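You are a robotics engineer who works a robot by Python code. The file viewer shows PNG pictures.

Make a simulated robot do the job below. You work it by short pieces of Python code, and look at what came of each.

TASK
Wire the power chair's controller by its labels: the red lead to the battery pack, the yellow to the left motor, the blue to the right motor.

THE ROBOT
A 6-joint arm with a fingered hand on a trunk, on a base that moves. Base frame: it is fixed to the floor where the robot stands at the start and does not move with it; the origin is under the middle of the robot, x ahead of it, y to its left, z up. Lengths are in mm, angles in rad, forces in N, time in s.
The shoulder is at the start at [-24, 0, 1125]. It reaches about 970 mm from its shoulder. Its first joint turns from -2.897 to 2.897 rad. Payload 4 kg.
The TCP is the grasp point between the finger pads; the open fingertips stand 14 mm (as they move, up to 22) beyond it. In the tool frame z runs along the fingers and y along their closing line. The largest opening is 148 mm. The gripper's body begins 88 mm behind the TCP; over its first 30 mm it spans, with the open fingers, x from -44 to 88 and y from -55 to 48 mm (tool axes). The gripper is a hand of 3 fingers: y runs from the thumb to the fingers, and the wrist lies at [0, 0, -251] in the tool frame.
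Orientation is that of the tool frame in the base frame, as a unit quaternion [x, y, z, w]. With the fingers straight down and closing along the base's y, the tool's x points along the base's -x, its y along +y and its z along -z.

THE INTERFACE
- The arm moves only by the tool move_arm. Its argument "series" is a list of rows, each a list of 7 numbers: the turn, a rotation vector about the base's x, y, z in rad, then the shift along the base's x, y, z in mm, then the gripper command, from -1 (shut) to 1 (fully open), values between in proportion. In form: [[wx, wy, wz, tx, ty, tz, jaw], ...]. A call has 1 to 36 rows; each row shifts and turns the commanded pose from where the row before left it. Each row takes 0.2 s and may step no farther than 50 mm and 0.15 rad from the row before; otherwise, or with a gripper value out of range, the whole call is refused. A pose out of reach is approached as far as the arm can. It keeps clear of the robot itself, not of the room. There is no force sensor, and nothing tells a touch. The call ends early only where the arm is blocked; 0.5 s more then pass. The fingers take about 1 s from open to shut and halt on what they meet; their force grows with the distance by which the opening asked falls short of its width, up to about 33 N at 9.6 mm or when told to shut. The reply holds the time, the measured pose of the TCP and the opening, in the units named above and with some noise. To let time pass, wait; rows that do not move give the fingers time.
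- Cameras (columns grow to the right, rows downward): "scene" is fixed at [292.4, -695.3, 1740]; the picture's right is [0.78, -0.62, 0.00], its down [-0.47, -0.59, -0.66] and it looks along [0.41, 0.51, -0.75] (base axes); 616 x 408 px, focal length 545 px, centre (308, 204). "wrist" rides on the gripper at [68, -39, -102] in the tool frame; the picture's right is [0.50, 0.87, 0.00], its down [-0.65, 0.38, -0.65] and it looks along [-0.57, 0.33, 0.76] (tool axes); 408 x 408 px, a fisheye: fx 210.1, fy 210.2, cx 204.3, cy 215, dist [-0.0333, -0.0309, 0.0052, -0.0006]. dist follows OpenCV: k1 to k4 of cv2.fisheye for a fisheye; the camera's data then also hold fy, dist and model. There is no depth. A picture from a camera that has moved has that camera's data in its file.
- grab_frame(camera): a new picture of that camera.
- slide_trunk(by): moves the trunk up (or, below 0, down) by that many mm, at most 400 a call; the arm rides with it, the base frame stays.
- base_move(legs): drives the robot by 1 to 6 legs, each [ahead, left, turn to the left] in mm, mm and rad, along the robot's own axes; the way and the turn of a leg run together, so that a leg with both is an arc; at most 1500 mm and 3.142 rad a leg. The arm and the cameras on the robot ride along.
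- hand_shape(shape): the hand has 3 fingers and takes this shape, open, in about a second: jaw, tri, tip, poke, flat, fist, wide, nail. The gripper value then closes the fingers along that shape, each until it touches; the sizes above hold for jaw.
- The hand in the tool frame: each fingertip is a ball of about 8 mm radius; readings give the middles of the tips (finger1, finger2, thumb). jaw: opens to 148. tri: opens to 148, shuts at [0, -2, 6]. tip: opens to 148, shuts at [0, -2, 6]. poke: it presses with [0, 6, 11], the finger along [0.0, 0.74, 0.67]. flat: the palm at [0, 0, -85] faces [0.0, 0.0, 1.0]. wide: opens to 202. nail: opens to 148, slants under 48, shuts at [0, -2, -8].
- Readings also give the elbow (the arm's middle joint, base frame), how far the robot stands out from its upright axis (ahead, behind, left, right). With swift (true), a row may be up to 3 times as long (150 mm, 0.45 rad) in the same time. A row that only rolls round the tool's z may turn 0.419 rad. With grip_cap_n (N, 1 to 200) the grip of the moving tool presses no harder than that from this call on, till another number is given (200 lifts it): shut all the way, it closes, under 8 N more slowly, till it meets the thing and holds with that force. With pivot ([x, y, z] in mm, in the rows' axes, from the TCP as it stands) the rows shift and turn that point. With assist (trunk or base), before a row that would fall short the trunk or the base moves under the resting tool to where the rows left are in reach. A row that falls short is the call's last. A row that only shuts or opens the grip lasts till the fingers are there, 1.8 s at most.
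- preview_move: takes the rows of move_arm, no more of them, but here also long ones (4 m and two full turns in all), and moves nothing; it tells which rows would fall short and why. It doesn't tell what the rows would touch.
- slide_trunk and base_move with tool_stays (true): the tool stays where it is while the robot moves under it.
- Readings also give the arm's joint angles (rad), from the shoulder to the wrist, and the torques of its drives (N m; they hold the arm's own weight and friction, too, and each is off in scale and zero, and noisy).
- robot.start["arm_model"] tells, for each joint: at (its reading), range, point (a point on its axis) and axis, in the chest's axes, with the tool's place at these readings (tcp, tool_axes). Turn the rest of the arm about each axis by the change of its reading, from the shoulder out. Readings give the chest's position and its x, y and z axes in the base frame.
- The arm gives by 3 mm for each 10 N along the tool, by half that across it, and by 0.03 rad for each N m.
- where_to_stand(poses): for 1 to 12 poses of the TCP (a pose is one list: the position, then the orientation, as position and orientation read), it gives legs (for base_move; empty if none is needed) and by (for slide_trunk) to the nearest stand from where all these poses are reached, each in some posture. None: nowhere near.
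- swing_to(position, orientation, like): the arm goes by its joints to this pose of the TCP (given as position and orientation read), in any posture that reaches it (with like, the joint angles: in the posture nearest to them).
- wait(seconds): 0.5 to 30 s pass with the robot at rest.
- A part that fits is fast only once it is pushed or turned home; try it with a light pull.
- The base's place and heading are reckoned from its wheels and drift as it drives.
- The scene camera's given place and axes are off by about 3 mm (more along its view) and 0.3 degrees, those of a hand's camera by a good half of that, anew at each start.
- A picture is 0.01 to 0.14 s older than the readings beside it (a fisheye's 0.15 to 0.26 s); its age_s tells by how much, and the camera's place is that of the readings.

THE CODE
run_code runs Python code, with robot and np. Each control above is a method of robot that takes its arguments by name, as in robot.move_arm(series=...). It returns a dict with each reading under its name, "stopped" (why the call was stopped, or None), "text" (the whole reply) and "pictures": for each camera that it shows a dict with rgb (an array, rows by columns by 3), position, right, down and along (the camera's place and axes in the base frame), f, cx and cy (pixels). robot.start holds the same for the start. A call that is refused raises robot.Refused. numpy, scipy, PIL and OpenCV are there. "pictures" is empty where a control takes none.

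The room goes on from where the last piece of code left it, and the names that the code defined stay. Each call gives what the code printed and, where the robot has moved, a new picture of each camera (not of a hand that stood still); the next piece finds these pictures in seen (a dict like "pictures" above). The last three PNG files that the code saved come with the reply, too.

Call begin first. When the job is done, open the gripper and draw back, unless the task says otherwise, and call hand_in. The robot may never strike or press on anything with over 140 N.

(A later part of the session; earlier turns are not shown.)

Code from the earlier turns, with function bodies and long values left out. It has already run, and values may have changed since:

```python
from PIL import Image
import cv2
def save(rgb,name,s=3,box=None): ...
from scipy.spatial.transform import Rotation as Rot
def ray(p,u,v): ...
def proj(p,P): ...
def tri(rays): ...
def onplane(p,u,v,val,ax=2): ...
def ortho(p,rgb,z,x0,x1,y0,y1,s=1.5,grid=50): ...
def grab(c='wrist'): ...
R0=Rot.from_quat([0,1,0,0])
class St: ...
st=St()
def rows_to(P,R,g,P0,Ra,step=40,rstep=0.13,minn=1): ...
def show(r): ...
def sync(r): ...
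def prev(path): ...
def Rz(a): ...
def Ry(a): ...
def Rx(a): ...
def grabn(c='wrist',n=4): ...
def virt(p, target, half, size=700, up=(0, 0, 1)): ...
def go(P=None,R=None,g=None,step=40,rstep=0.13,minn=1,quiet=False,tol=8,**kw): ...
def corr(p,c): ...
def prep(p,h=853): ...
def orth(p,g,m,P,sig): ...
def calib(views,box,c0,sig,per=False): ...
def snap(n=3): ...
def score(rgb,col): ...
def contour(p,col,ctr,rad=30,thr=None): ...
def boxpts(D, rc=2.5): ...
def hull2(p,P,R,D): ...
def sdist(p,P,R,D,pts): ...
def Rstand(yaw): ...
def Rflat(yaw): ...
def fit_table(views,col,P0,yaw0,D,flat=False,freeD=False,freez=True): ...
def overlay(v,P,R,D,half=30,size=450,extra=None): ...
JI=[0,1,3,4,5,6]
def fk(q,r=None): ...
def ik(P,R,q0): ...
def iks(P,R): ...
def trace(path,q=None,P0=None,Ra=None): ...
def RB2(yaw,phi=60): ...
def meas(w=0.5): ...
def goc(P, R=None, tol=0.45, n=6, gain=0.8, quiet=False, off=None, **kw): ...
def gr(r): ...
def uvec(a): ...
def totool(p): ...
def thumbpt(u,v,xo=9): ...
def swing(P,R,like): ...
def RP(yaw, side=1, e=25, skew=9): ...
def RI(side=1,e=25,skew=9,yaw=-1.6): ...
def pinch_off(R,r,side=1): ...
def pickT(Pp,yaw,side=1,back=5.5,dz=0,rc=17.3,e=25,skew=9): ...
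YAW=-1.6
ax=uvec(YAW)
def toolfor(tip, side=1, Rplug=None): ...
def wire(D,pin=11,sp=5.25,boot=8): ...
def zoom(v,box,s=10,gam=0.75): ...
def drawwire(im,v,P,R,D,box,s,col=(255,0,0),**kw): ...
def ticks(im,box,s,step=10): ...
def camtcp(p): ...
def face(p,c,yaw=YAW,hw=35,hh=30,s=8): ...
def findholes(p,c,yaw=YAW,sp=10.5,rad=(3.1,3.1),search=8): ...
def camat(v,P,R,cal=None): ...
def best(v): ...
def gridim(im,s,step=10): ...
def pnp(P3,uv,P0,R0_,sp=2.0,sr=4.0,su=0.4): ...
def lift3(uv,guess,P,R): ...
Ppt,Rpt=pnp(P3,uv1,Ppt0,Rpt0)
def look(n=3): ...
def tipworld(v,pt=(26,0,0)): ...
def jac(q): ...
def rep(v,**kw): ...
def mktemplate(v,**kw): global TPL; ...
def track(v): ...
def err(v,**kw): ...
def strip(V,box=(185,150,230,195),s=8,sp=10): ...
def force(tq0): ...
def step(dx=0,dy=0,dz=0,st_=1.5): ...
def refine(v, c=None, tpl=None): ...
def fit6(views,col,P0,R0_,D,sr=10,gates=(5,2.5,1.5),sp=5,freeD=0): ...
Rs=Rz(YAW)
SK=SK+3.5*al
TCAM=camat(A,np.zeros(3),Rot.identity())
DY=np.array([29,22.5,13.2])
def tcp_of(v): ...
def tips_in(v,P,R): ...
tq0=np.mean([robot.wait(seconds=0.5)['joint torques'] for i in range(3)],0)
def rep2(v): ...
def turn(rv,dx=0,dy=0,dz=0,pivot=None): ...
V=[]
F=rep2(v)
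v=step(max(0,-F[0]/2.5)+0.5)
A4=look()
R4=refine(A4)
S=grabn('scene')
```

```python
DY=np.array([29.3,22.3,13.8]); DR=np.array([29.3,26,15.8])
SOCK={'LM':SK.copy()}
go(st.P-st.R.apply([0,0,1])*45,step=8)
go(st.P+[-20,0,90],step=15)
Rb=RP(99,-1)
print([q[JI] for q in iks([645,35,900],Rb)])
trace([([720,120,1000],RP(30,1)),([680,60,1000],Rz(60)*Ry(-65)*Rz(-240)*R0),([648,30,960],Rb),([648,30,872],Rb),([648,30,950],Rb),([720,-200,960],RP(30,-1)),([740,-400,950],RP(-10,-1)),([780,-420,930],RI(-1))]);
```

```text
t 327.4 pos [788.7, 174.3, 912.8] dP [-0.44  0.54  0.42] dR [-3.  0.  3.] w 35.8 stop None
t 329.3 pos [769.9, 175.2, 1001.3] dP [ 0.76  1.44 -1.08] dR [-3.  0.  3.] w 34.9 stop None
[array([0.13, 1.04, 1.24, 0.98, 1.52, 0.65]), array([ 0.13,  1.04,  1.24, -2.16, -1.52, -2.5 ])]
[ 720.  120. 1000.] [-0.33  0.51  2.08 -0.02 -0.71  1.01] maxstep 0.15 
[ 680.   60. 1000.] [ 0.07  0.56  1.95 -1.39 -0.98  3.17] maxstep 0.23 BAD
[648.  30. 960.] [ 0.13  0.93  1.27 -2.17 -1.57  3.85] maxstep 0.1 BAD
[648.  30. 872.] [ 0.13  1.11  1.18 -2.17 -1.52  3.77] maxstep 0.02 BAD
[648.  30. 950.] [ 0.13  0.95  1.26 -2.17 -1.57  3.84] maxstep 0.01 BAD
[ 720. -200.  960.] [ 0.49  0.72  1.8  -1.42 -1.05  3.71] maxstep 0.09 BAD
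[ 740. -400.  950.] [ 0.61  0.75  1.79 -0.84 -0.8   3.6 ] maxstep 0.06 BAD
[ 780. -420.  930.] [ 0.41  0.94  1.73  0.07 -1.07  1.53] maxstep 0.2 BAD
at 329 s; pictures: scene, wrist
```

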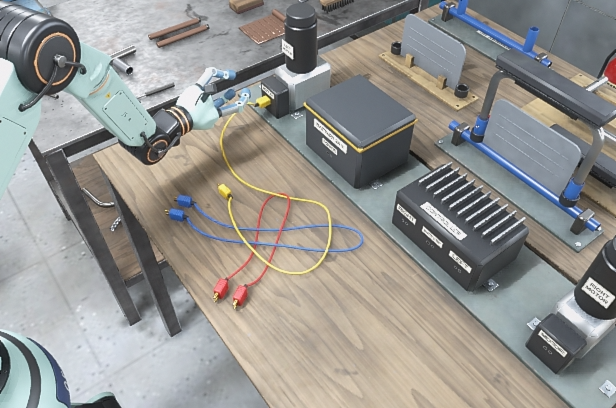

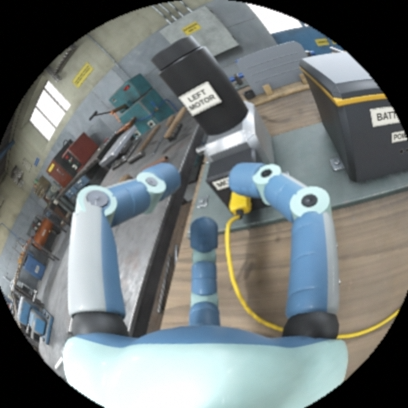

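```python
Rb=RP(99,1)
qs=iks([648,20,1050],Rb); print([q[JI] for q in qs])
q=[q for q in qs if q[5]>0][0]
trace([([648,30,872],Rb),([648,30,950],Rb),([720,-200,960],RP(30,1)),([740,-400,950],RP(0,1)),([780,-440,930],RI(1)),([837,-443,907],RI(1))],q=q,P0=np.array([648,20,1050.]),Ra=Rb);
go([700,120,1080])
swing([648,20,1050],Rb,q)
T,_=pickT(np.array([643,44,862.5]),99,1)
go(T+[0,0,70],g=gr(35)); go(T+[0,0,35],step=10); A=look()
x,e,k=fit_table([A],'y',[643,44,862.5],99,DY,freez=False); print(x,e,k)
Image.fromarray(np.hstack([overlay(A,x[:3],Rstand(x[3]),x[4:],half=45,size=600),ortho(A,A['rgb'],873,613,673,14,74,10,10)])).save('a.png')
```

```text
[array([ 0.19,  0.63,  1.6 ,  1.15,  1.41, -1.31]), array([ 0.19,  0.63,  1.6 , -1.99, -1.41,  1.83])]
[648.  30. 872.] [ 0.17  0.98  1.52  1.22  1.29 -1.57] maxstep 0.03 
[648.  30. 950.] [ 0.17  0.81  1.59  1.2   1.33 -1.47] maxstep 0.01 
[ 720. -200.  960.] [ 0.41  0.63  2.02  2.19  0.93 -1.73] maxstep 0.11 
[ 740. -400.  950.] [ 0.56  0.72  1.85  2.56  0.76 -1.76] maxstep 0.04 
[ 780. -440.  930.] [0.75 1.18 1.13 1.84 1.26 0.28] maxstep 0.22 
[ 837. -443.  907.] [0.7  1.37 0.76 1.82 1.17 0.45] maxstep 0.04 
t 330.4 pos [697.8, 119.5, 1080.1] dP [-2.2 -0.5  0.1] dR [-3.  0.  3.] w 35.1 stop None
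t 334.8 pos [647.2, 20.3, 1050.2] dP [-0.8  0.3  0.2] dR [ 1. -1. -2.] w 35.1 stop None
[0.192, 0.625, 0.0, 1.6, 1.15, 1.407, -1.318]
t 335.9 pos [641.6, 39.2, 942.3] dP [-2.26  2.41 -0.58] dR [ 0.  1. -0.] w 52.9 stop None
t 337.0 pos [643.0, 38.3, 908.7] dP [-0.86  1.51  0.82] dR [-1. -0. -1.] w 52.9 stop None
[645.14  45.08 862.5   96.48  29.3   22.3   13.8 ] 0.6806683427474316 129
at 337 s; pictures: scene, wrist, a.png
```

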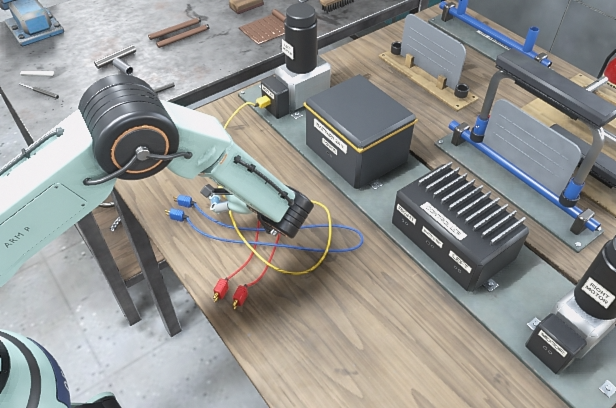

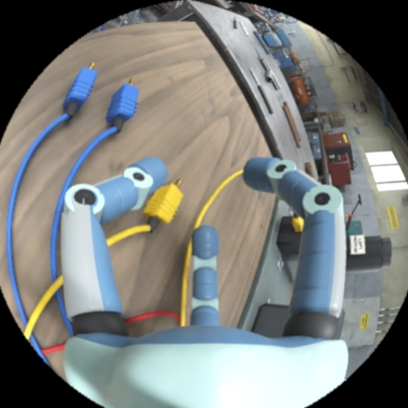

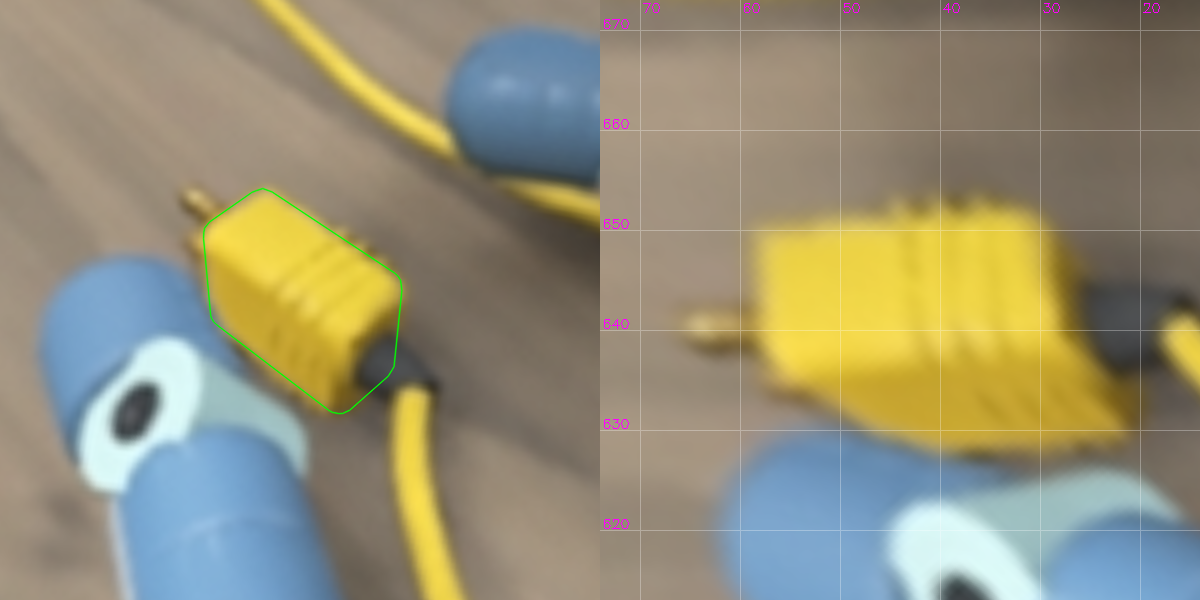

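```python
def approach(Pp,yaw,side,col,D,rc,dz=-1.0,back=5.0,rpre=None,fityaw=False):
    rpre=rpre or rc+5.5
    T,Rb=pickT(Pp,yaw,side,back=back,dz=dz,rc=rc)
    go(T+[0,0,28],Rb,g=gr(rpre+4),step=10,quiet=True); robot.wait(seconds=0.7)
    go(T+[0,0,10],step=5,quiet=True); go(g=gr(rpre),quiet=True); v=look()
    x,e,k=fit_table([v],col,Pp,yaw,D,freez=False); print('fit',x[:4],e,k)
    Pp=x[:3].copy(); 
    T2,_=pickT(Pp,yaw,side,back=back,dz=dz,rc=rc)
    d=T2-tcp_of(v)[0]; print('move',d)
    go(st.P+d,step=3,quiet=True); v2=look(4)
    x,e,k=fit_table([v2],col,Pp,yaw,D,freez=False); print('fit',x[:4],e,k)
    print('tips in plug frame',tips_in(v2,x[:3],Rstand(yaw)),st.r['joint torques'])
    box=(155,150,255,250)
    Image.fromarray(np.hstack([ticks(drawwire(zoom(q,box,8),q,x[:3],Rstand(yaw),D,box,8,sp=5),box,8) for q in(v,v2)])).save('a.png')
    return x[:3].copy(),v2
yaw=96.
Pp,Vg=approach(x[:3].copy(),yaw,1,'y',DY,16.5)
```

```text
fit [643.54  44.27 862.5   93.14] 0.5098540755099817 88
move [ -1.37  -1.2  -10.44]
fit [643.37  45.29 862.5   92.51] 0.6426886088779433 140
tips in plug frame [[  5.61  25.86   1.82]
 [-10.98  -2.54  18.35]
 [ -5.13  -4.42 -18.54]] [-1.49, -22.78, 0.34, -3.31, 0.28, 0.78, 0.11]
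at 343 s; pictures: scene, wrist, a.png
```

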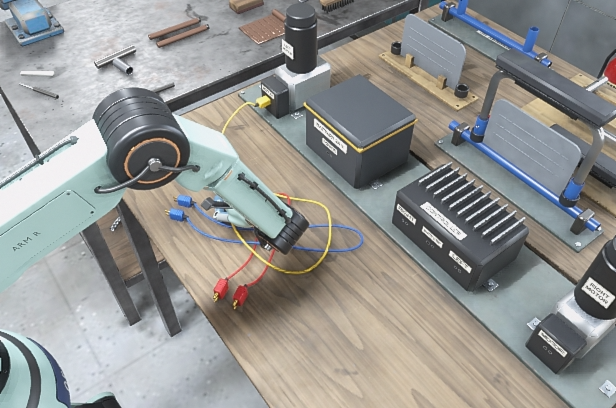

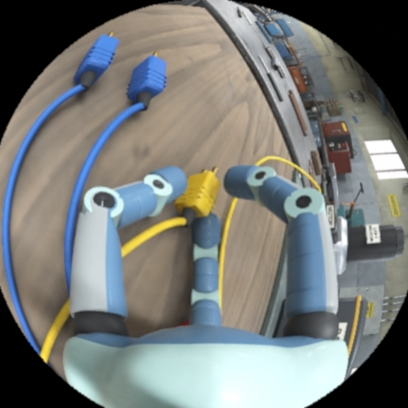

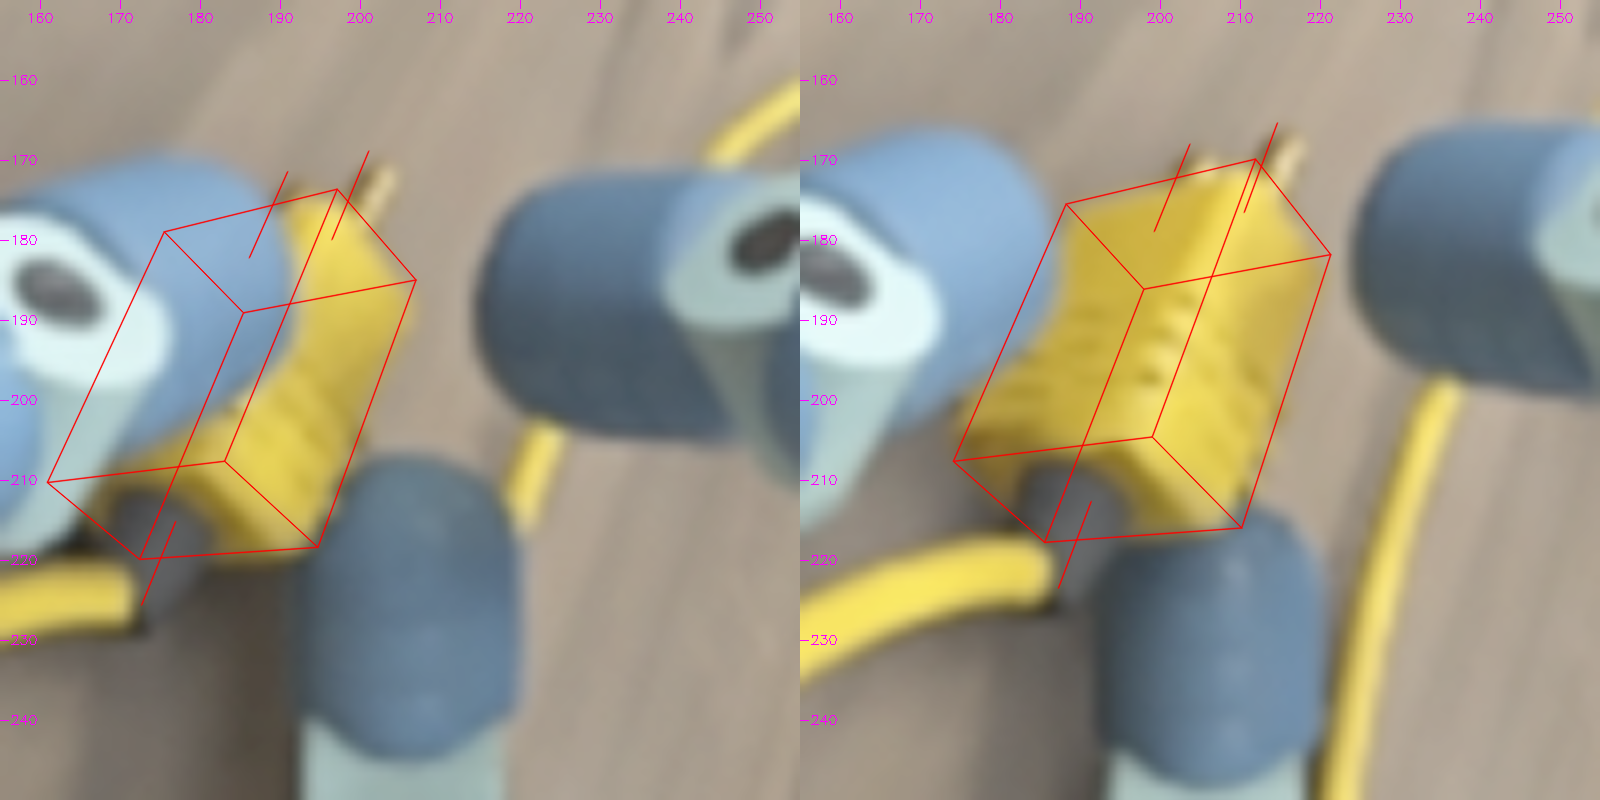

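```python
def adjust(Pp,yaw,side,col,D,rc,v,dz=-0.5,back=4.0):
    T,Rb=pickT(Pp,yaw,side,back=back,dz=dz,rc=rc)
    go(st.P+T-tcp_of(v)[0],Rb,step=3,rstep=0.03,quiet=True); v2=look(4)
    x,e,k=fit_table([v2],col,Pp,yaw,D,freez=False); print('fit',x[:4],e,k)
    print('tips in plug frame',tips_in(v2,x[:3],Rstand(x[3])),st.r['joint torques'])
    return x,v2
def inhand(v,P,R):
    p,Rt=tcp_of(v); return Rt.inv().apply(P-p),Rt.inv()*R
def grip(rc,cap=24):
    go(g=gr(rc+2),quiet=True,grip_cap_n=6); robot.wait(seconds=0.4)
    go(g=gr(rc-4.5),quiet=True); robot.wait(seconds=0.4)
    go(quiet=True,grip_cap_n=cap); v=look(3); print(v['tips'].tolist(),st.r['width']); return v
def showhand(vs,D,box=(160,155,235,245),s=8,sp=5,P=None,R=None):
    P=Ppt if P is None else P; R=Rpt if R is None else R
    Image.fromarray(np.vstack([np.hstack([ticks(drawwire(zoom(q,box,s),TCAM,P,R,D,box,s,sp=sp,boot=10),box,s) for q in vs]),np.hstack([ticks(zoom(q,box,s),box,s) for q in vs])])).save('a.png')
x,Vg=adjust(Pp,92.5,1,'y',DY,16.5,Vg)
Ppt,Rpt=inhand(Vg,x[:3],Rstand(x[3])); Ppt0,Rpt0=Ppt,Rpt
V1=grip(16.5)
go(st.P+[0,0,30],step=6); V2=look(); print(V2['tips'].tolist())
showhand([Vg,V1,V2],DY)
```

```text
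fit [643.27  45.48 862.5   92.32] 0.5852022271394586 127
tips in plug frame [[  8.7   26.92   2.09]
 [ -9.08  -3.12  18.82]
 [ -2.1   -3.36 -18.24]] [-1.52, -21.34, 0.08, -2.77, -0.09, 0.85, 0.17]
Traceback (most recent call last):
  File "code62", line 19, in <module>
    V1=grip(16.5)
  File "code62", line 11, in grip
    go(g=gr(rc+2),quiet=True,grip_cap_n=6); robot.wait(seconds=0.4)
                                            ~~~~~~~~~~^^^^^^^^^^^^^
Refused: 0.4 is not a number from 0.5 to 30
at 346 s; pictures: scene, wrist
```

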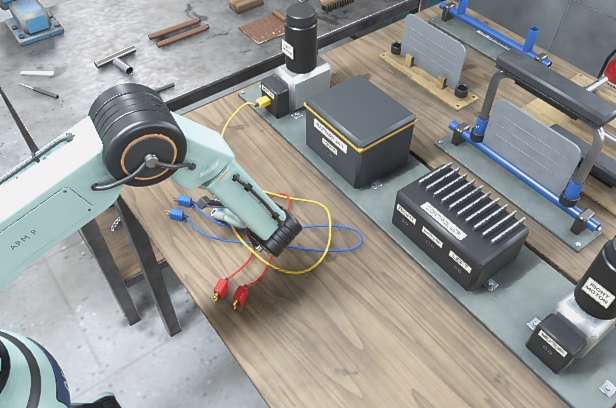

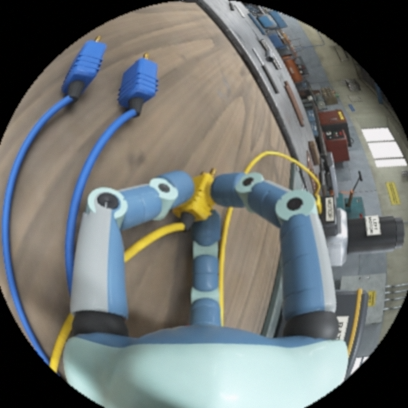

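```python
def grip(rc,cap=24,first=True):
    if first: go(g=gr(rc+2),quiet=True,grip_cap_n=6); robot.wait(seconds=0.5)
    go(g=gr(rc-4.5),quiet=True); robot.wait(seconds=0.5)
    go(quiet=True,grip_cap_n=cap); v=look(3); print(v['tips'].tolist(),st.r['width']); return v
V1=grip(16.5,first=False)
go(st.P+[0,0,30],step=6); V2=look(); print(V2['tips'].tolist())
showhand([Vg,V1,V2],DY)
```

```text
[[7.4, 4.8, 1.1], [-12.3, 8.2, 4.7], [0.6, -13.6, 3.4]] 18.3
t 349.4 pos [643.4, 39.7, 902.2] dP [ 0.04 -0.18  0.3 ] dR [2. 5. 4.] w 18.3 stop None
[[7.4, 4.8, 1.1], [-12.4, 6.9, 4.1], [-0.5, -15.1, 4.6]]
at 350 s; pictures: scene, wrist, a.png
```

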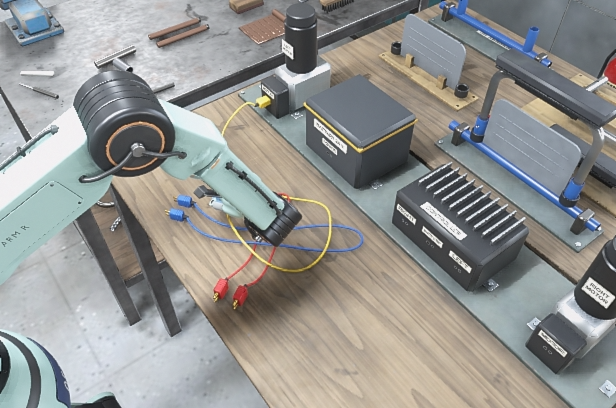

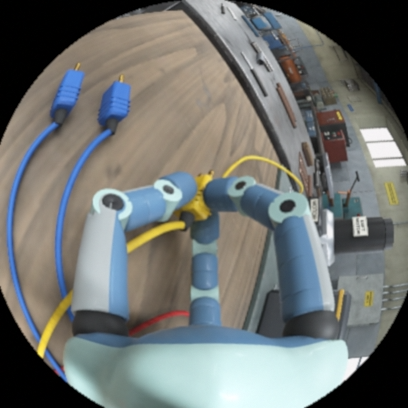

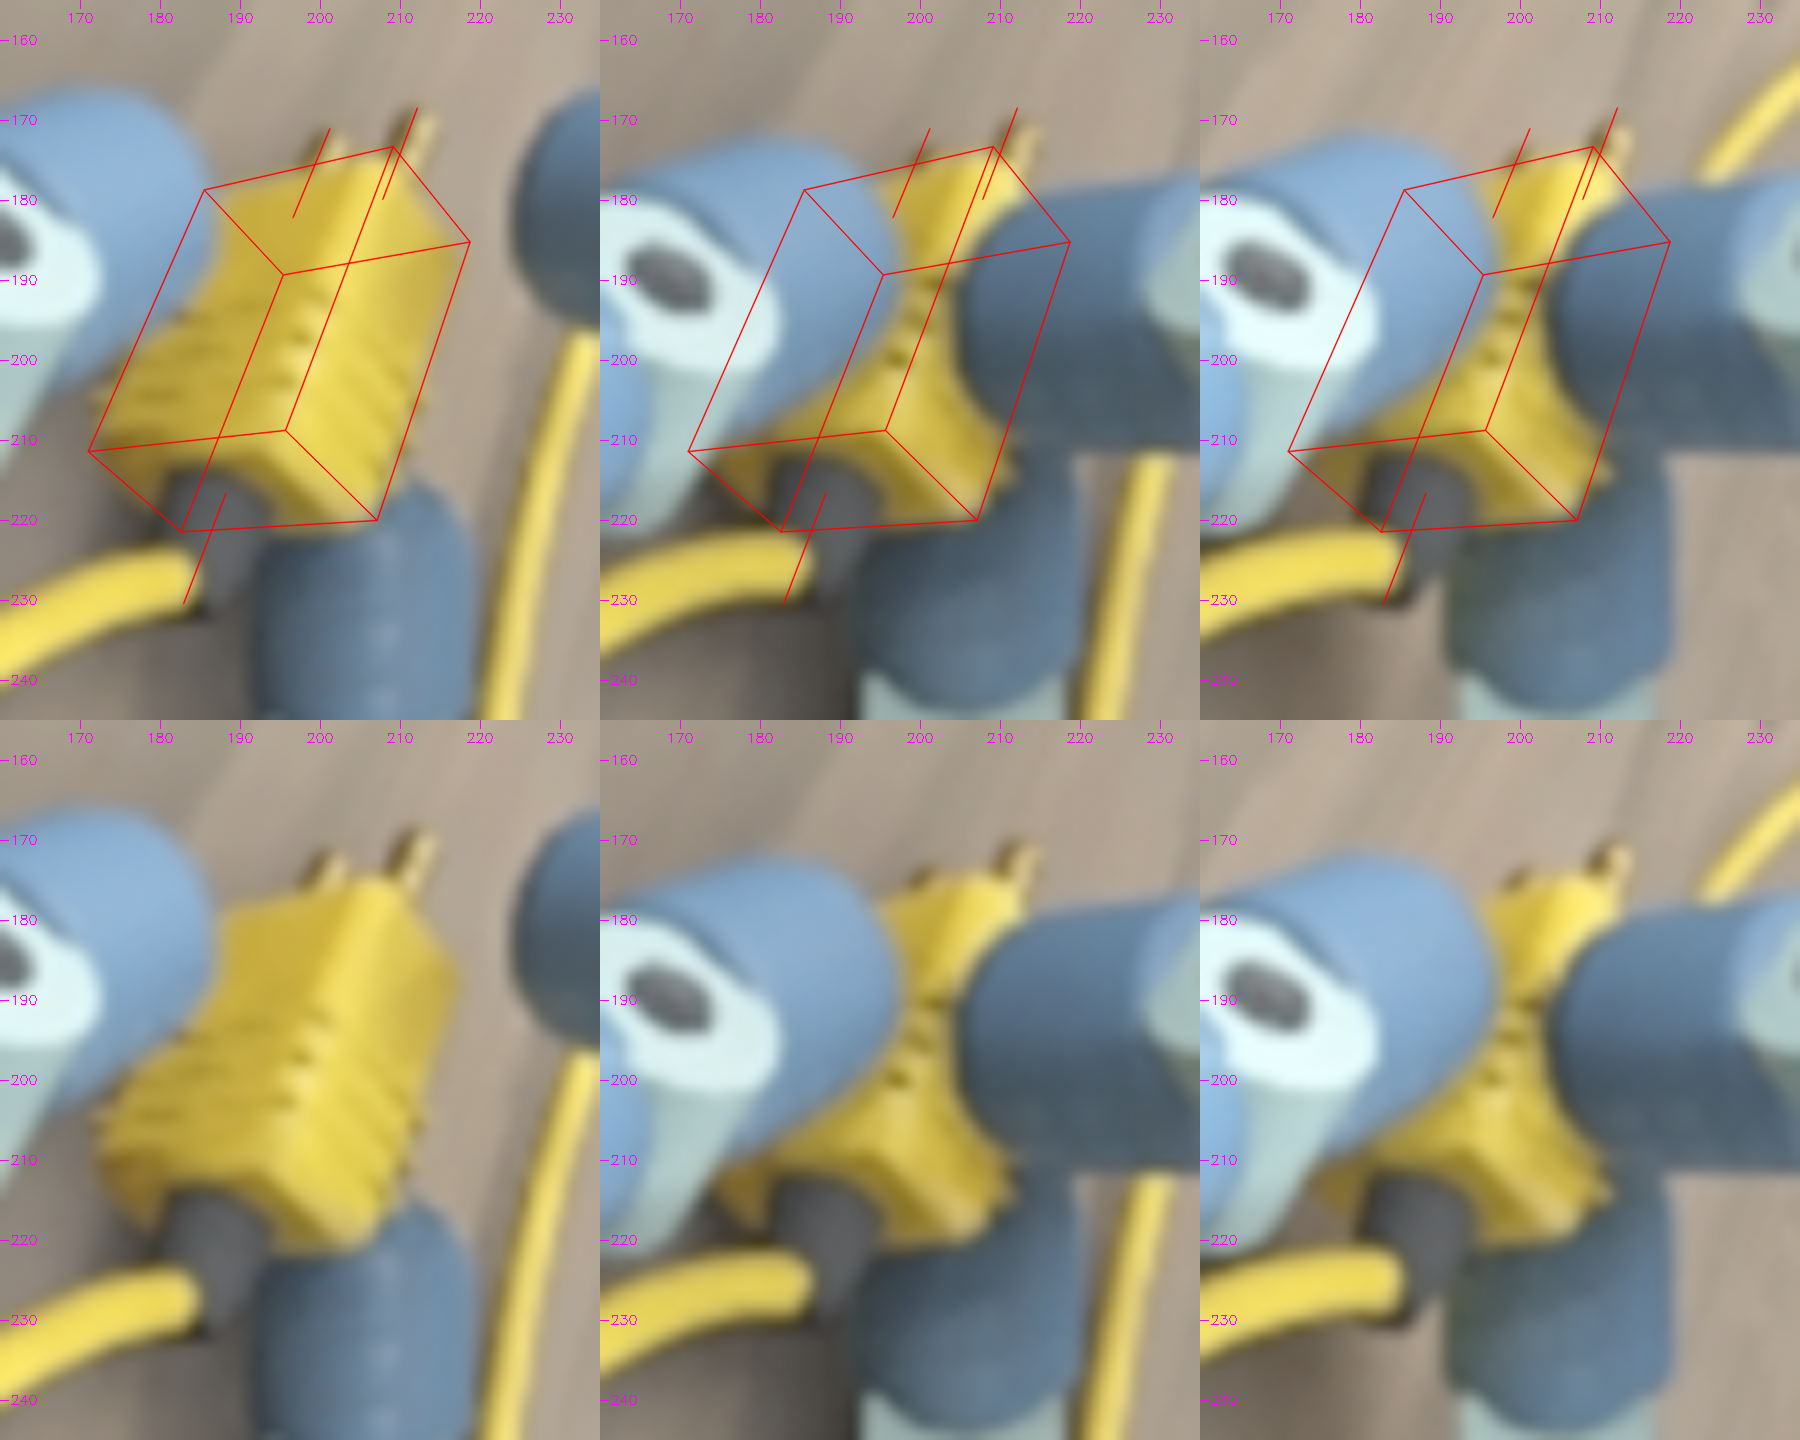

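```python
go([660,20,985],RP(80,1),step=15,rstep=0.1)
go([730,-130,1000],RP(35,1),step=20,rstep=0.1); S1=grab('scene')
go([745,-330,990],RP(5,1),step=20,rstep=0.1); S2=grab('scene')
save(np.hstack([S1['rgb'][100:400,120:520],S2['rgb'][100:400,120:520]]),'a.png',2.3)
```

```text
t 351.4 pos [659.9, 19.5, 985.3] dP [-0.1 -0.5  0.3] dR [-1.  1. -4.] w 18.3 stop None
t 353.7 pos [729.6, -129.6, 1000.5] dP [-0.4  0.4  0.5] dR [-0.  3. -3.] w 18.5 stop None
t 356.4 pos [746.2, -332.3, 989.6] dP [ 1.2 -2.3 -0.4] dR [ 1.  4. -2.] w 18.2 stop None
at 356 s; pictures: scene, wrist, a.png
```

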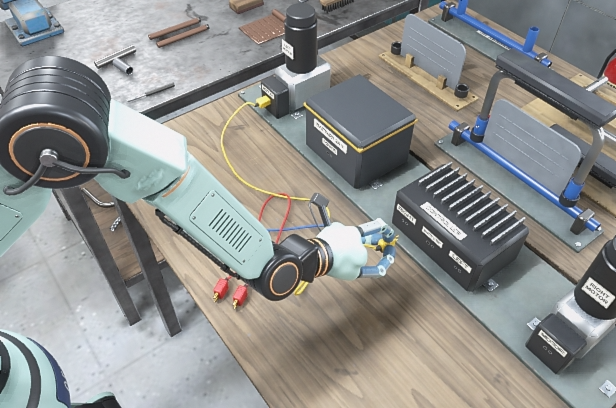

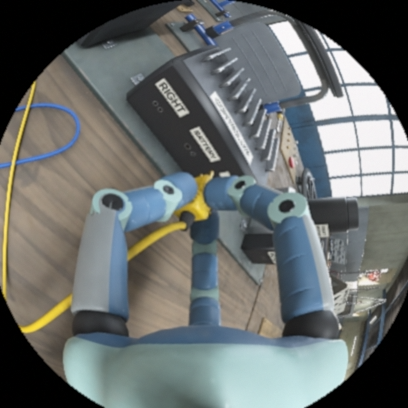

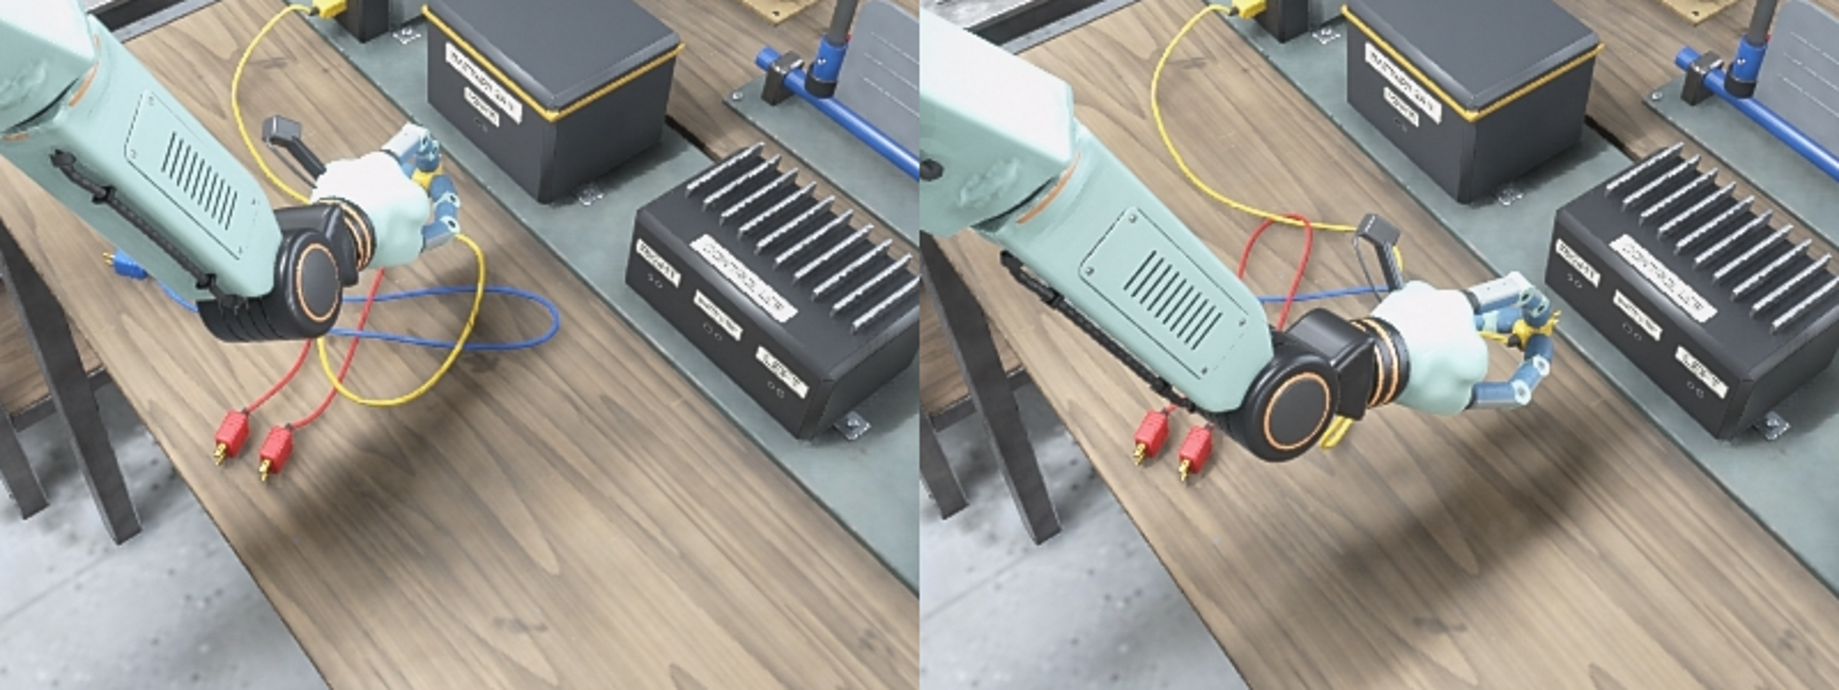

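```python
def survey(c0,sp=10,rad=(3.1,3.1),ds=None,gap=45,side=1):
    global SK
    T,Ri=toolfor(np.array(c0)-ax*gap+[0,0,15],side)
    ds=ds or [(0,0,0),(15,-35*side,-8),(10,30*side,-8),(-10,30*side,25),(-10,-20*side,30),(18,0,-10)]
    out=[]
    for d in ds:
        go(T+d,Ri,quiet=True,step=15); v=look(2); out.append(v)
    c=np.array(c0,float)
    for it in range(2):
        hs=[findholes(v,c,sp=sp,rad=rad) for v in out]
        c,e=tri([(v['position'],(h-v['position'])/np.linalg.norm(h-v['position'])) for v,(h,m) in zip(out,hs) if m>0.6])
    print(c,e,[round(m,2) for h,m in hs]); SK=c
    Image.fromarray(np.hstack([gridim(face(v,c,hw=35,hh=40,s=4),4) for v in out])).save('b.png')
    return out
c0=[858.5,-431,906.5]
T,Ri=toolfor(np.array(c0)-ax*60+[0,0,35],1)
trace([([750,-400,970],RP(0,1)),(T,Ri)])
go([750,-400,970],RP(0,1),step=20); go(T,Ri,step=15,rstep=0.1)
VS=survey(c0)
A=look(5); print(A['tips'].tolist())
showhand([Vg,A],DY,s=9)
```

```text
[ 750. -400.  970.] [ 0.55  0.69  1.83  2.54  0.71 -1.72] maxstep 0.01 
[ 766.46 -438.17  941.34] [0.77 1.13 1.21 1.84 1.28 0.25] maxstep 0.22 
t 357.8 pos [750.8, -399.1, 970.1] dP [0.8 0.9 0.1] dR [ 0. -1.  1.] w 18.0 stop None
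t 361.5 pos [768.0, -438.3, 940.5] dP [ 1.54 -0.13 -0.84] dR [-5. -1.  1.] w 18.4 stop None
Traceback (most recent call last):
  File "code65", line 20, in <module>
    VS=survey(c0)
  File "code65", line 12, in survey
    c,e=tri([(v['position'],(h-v['position'])/np.linalg.norm(h-v['position'])) for v,(h,m) in zip(out,hs) if m>0.6])
        ~~~^^^^^^^^^^^^^^^^^^^^^^^^^^^^^^^^^^^^^^^^^^^^^^^^^^^^^^^^^^^^^^^^^^^^^^^^^^^^^^^^^^^^^^^^^^^^^^^^^^^^^^^^^
  File "code2", line 28, in tri
    P=np.linalg.solve(A,b)
numpy.linalg.LinAlgError: Singular matrix
at 372 s; pictures: scene, wrist
```

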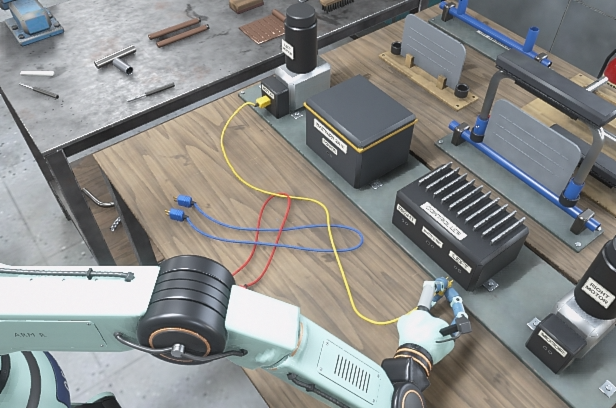

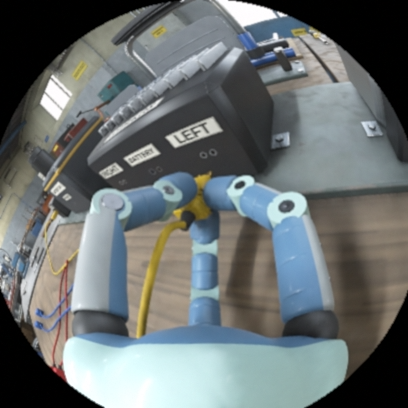

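```python
A=look(); c0=onplane(A,208.5,154,856,0); print(c0)
def survey(c0,sp=10,rad=(3.1,3.1),ds=None,gap=45,side=1):
    global SK,VS
    T,Ri=toolfor(np.array(c0)-ax*gap+[0,0,15],side)
    ds=ds or [(0,0,0),(15,-35*side,-8),(10,30*side,-8),(-10,30*side,25),(-10,-20*side,30),(18,0,-10)]
    VS=[]
    for d in ds:
        go(T+d,Ri,quiet=True,step=15); VS.append(look(2))
    solve(c0,sp,rad)
def solve(c0,sp=10,rad=(3.1,3.1)):
    global SK
    c=np.array(c0,float)
    for it in range(2):
        hs=[findholes(v,c,sp=sp,rad=rad) for v in VS]; print([round(m,2) for h,m in hs])
        c,e=tri([(v['position'],(h-v['position'])/np.linalg.norm(h-v['position'])) for v,(h,m) in zip(VS,hs) if m>0.6])
    print(c,e); SK=c
    Image.fromarray(np.hstack([gridim(face(v,c,hw=35,hh=40,s=4),4) for v in VS])).save('b.png')
survey(c0)
A=look(5); print(A['tips'].tolist())
showhand([Vg,A],DY,s=9)
```

```text
[ 856.   -421.05  906.83]
[0.82, 0.82, 0.86, 0.86, 0.78, 0.86]
[0.83, 0.83, 0.88, 0.87, 0.78, 0.87]
[ 857.43 -420.1   905.8 ] [0.39, 0.21, 0.28, 0.24, 0.39, 0.54]
[[7.1, 3.5, 2.2], [-12.4, 6.9, 4.1], [-0.4, -14.2, 3.9]]
at 383 s; pictures: scene, wrist, b.png, a.png
```

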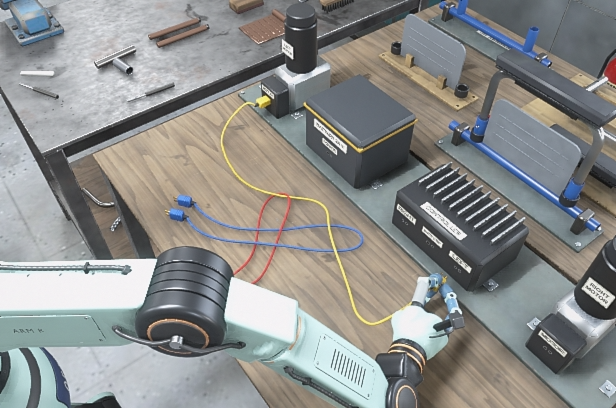

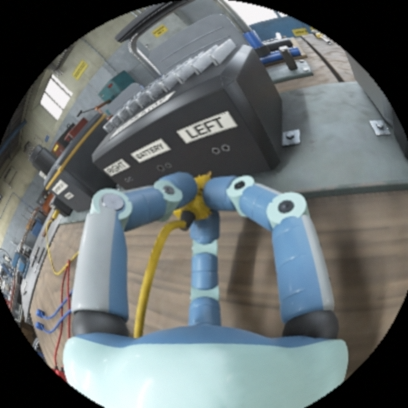

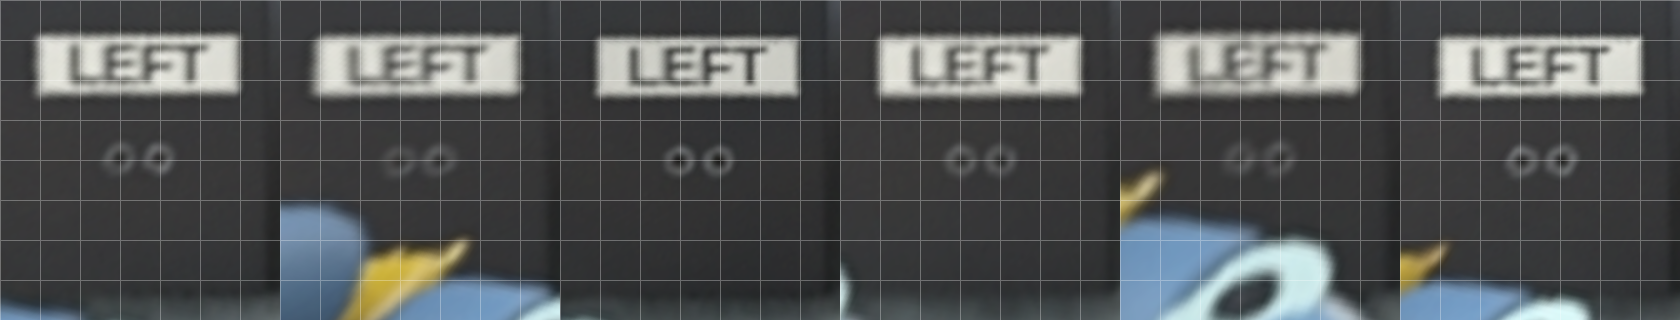

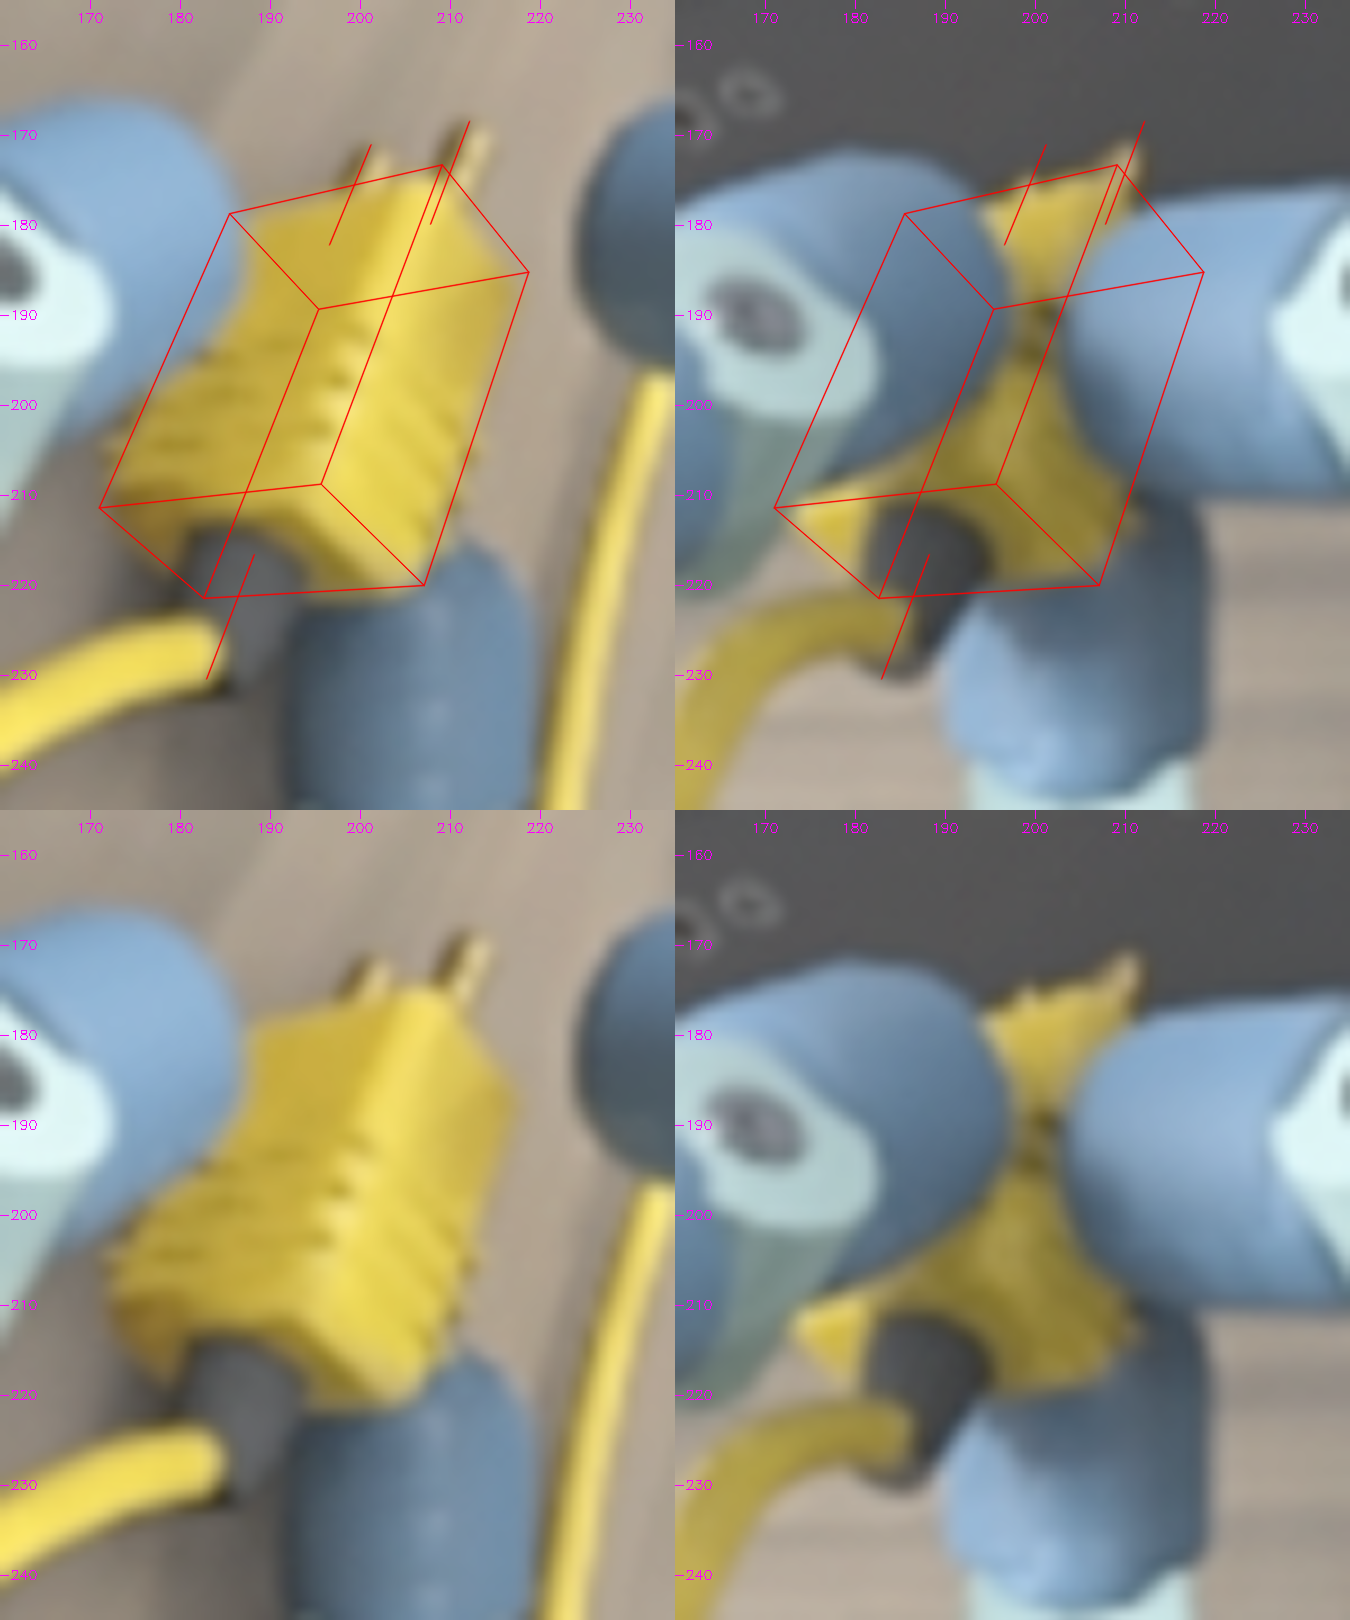

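```python
uv0=np.array([(212.4,168.9),(201.3,171.4),(182.8,228.0),(172,212.2),(205,220.8),(205.6,174.4),(185,213.3),(193.9,218.9)])
uv1=np.array([(210.2,170.9),(199.2,174.4),(184.4,224.7),(172.8,212.2),(206.7,218.3),(205.0,174.6),(186.7,210.9),(195.6,217.2)])
P3=lift3(uv0,[(25.5,5,0),(25.5,-5,0),(-23.5,0,0),(-14,-10,-6),(-14,10,6),(14,8,-6),(-15,0,-4.5),(-15,4,2)],Ppt0,Rpt0); print(P3)
Ppt,Rpt=pnp(P3,uv1,Ppt0,Rpt0,sp=1.5,sr=6)
TIP=P3[:2].mean(0); print(TIP)
def toolfor(tip,side=1,Rplug=None):
    Rplug=Rz(YAW)*Rx(90+90*side) if Rplug is None else Rplug
    R=Rplug*Rpt.inv(); return np.array(tip)-R.apply(Ppt+Rpt.apply(TIP)),R
def err(v,**kw):
    h,m=track(v); d=h-tipworld(v,TIP); v['hole']=h
    return np.array([d@ax,d@uvec(YAW+90),d[2]]),m
def strip(V,box=(185,150,230,195),s=8,sp=10):
    out=[]
    for v in V:
        im=ticks(zoom(v,box,s),box,s); err(v)
        for k in(-1,1):
            u=(proj(v,v['hole']+k*sp/2*uvec(YAW+90))-box[:2])*s; cv2.drawMarker(im,(int(u[0]),int(u[1])),(0,255,0),cv2.MARKER_CROSS,8,1)
            u=(proj(TCAM,Ppt+Rpt.apply(TIP+[0,k*sp/2,0]))-box[:2])*s; cv2.drawMarker(im,(int(u[0]),int(u[1])),(255,0,0),cv2.MARKER_CROSS,8,1)
        out.append(im)
    n=5
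    while len(out)>n and len(out)%n: out.append(out[0]*0)
    Image.fromarray(np.vstack([np.hstack(out[i:i+n]) for i in range(0,len(out),n)])).save('a.png')
def closein(side,sp=10,rad=(3.1,3.1)):
    global tq0,Ri
    T,Ri=toolfor(SK-ax*13,side); print(T,'tool z',Ri.apply([0,0,1]),prev([(T+ax*25,Ri)]).split('\n')[0])
    go(T-ax*8+[0,0,4],Ri,step=10,rstep=0.05,quiet=True); go(T,step=4,quiet=True); v=look(4); V=[v]
    print(mktemplate(v,sp=sp,rad=rad)); e=rep(v); tq=[st.r['joint torques']]
    for gap in (9,6.5,4.5):
        v=step(e[0]-gap,0.8*e[1],0.8*e[2]); e=rep(v); V.append(v); tq.append(st.r['joint torques'])
    tq0=np.mean(tq,0); strip(V,sp=sp); return e
e=closein(1)
```

```text
[[ 25.39   5.15   0.29]
 [ 25.4   -4.93   0.2 ]
 [-23.23  -0.3   -0.5 ]
 [-14.24  -9.85  -5.62]
 [-14.68   9.35   5.85]
 [ 13.72   7.62  -6.1 ]
 [-14.84   0.58  -3.95]
 [-15.43   3.61   1.89]]
pnp dP [-0.35  0.21  0.84] drot in plug axes [-0.15 -4.23 -6.99] res 0.95
[25.39  0.11  0.25]
[ 811.18 -428.12  905.8 ] tool z [ 0.96  0.28 -0.07] every row is in reach
(array([ 857.44, -420.04,  905.36]), 0.8618249297142029)
err(gap,left,up) [13.54  0.94 -1.32] m 1.0 lag [-0.98 -1.08  0.9 ] tq [0.89, -27.11, 0.35, -5.01, 0.51, 1.11, 0.01] w 17.8
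err(gap,left,up) [9.09 0.23 1.28] m 1.0 lag [-0.13 -0.71 -0.64] tq [0.5, -26.79, 0.04, -5.15, 0.45, 1.03, 0.01] w 17.8
err(gap,left,up) [ 5.47 -0.06  0.06] m 1.0 lag [ 1.28 -0.32 -0.16] tq [0.36, -26.97, 0.13, -5.53, 0.5, 1.09, 0.03] w 18.6
err(gap,left,up) [ 5.08 -0.31  0.31] m 1.0 lag [ 0.31 -0.25 -0.21] tq [0.76, -27.13, 0.18, -5.17, 0.51, 1.09, 0.06] w 18.6
at 390 s; pictures: scene, wrist, a.png
```

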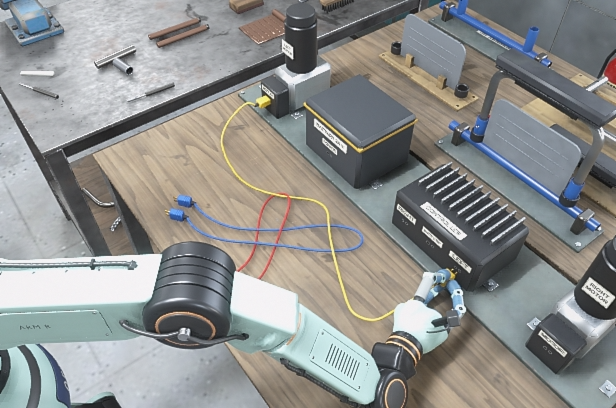

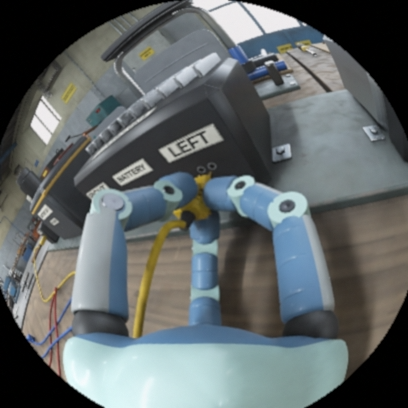

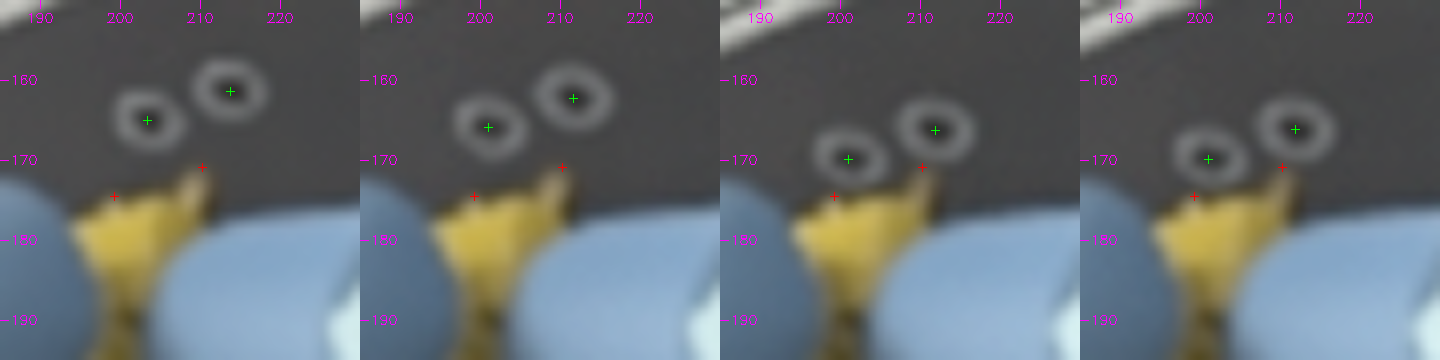

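```python
def creep(e,n=10,sp=10,Fmax=3.5,until=0.5):
    V=[]
    for i in range(n):
        k=0.5 if e[0]>until else 0
        v=step(1.2,k*e[1],k*e[2]); e,m=err(v); V.append(v); F=force(tq0); print('err',e,'F',F,'w',st.r['width'])
        if F[0]>Fmax: break
    strip(V[-10:],sp=sp); return e
e=creep(e)
```

```text
err [ 3.72 -0.48  0.34] F [-0.54 -0.24  0.1 ] w 18.1
err [ 2.59  0.65 -0.45] F [ 0.36  0.02 -0.13] w 18.1
err [ 0.89  0.06 -0.35] F [ 0.74  0.09 -0.02] w 18.1
err [-0.16  0.1  -0.48] F [ 0.28 -0.05  0.09] w 18.1
err [-0.81 -0.68 -0.38] F [ 1.95  0.64 -0.28] w 18.1
err [-1.69 -0.45 -0.64] F [ 1.34 -0.01 -1.62] w 18.1
err [-3.09 -0.41 -0.64] F [ 3.93  0.59 -1.48] w 18.6
at 399 s; pictures: scene, wrist, a.png
```

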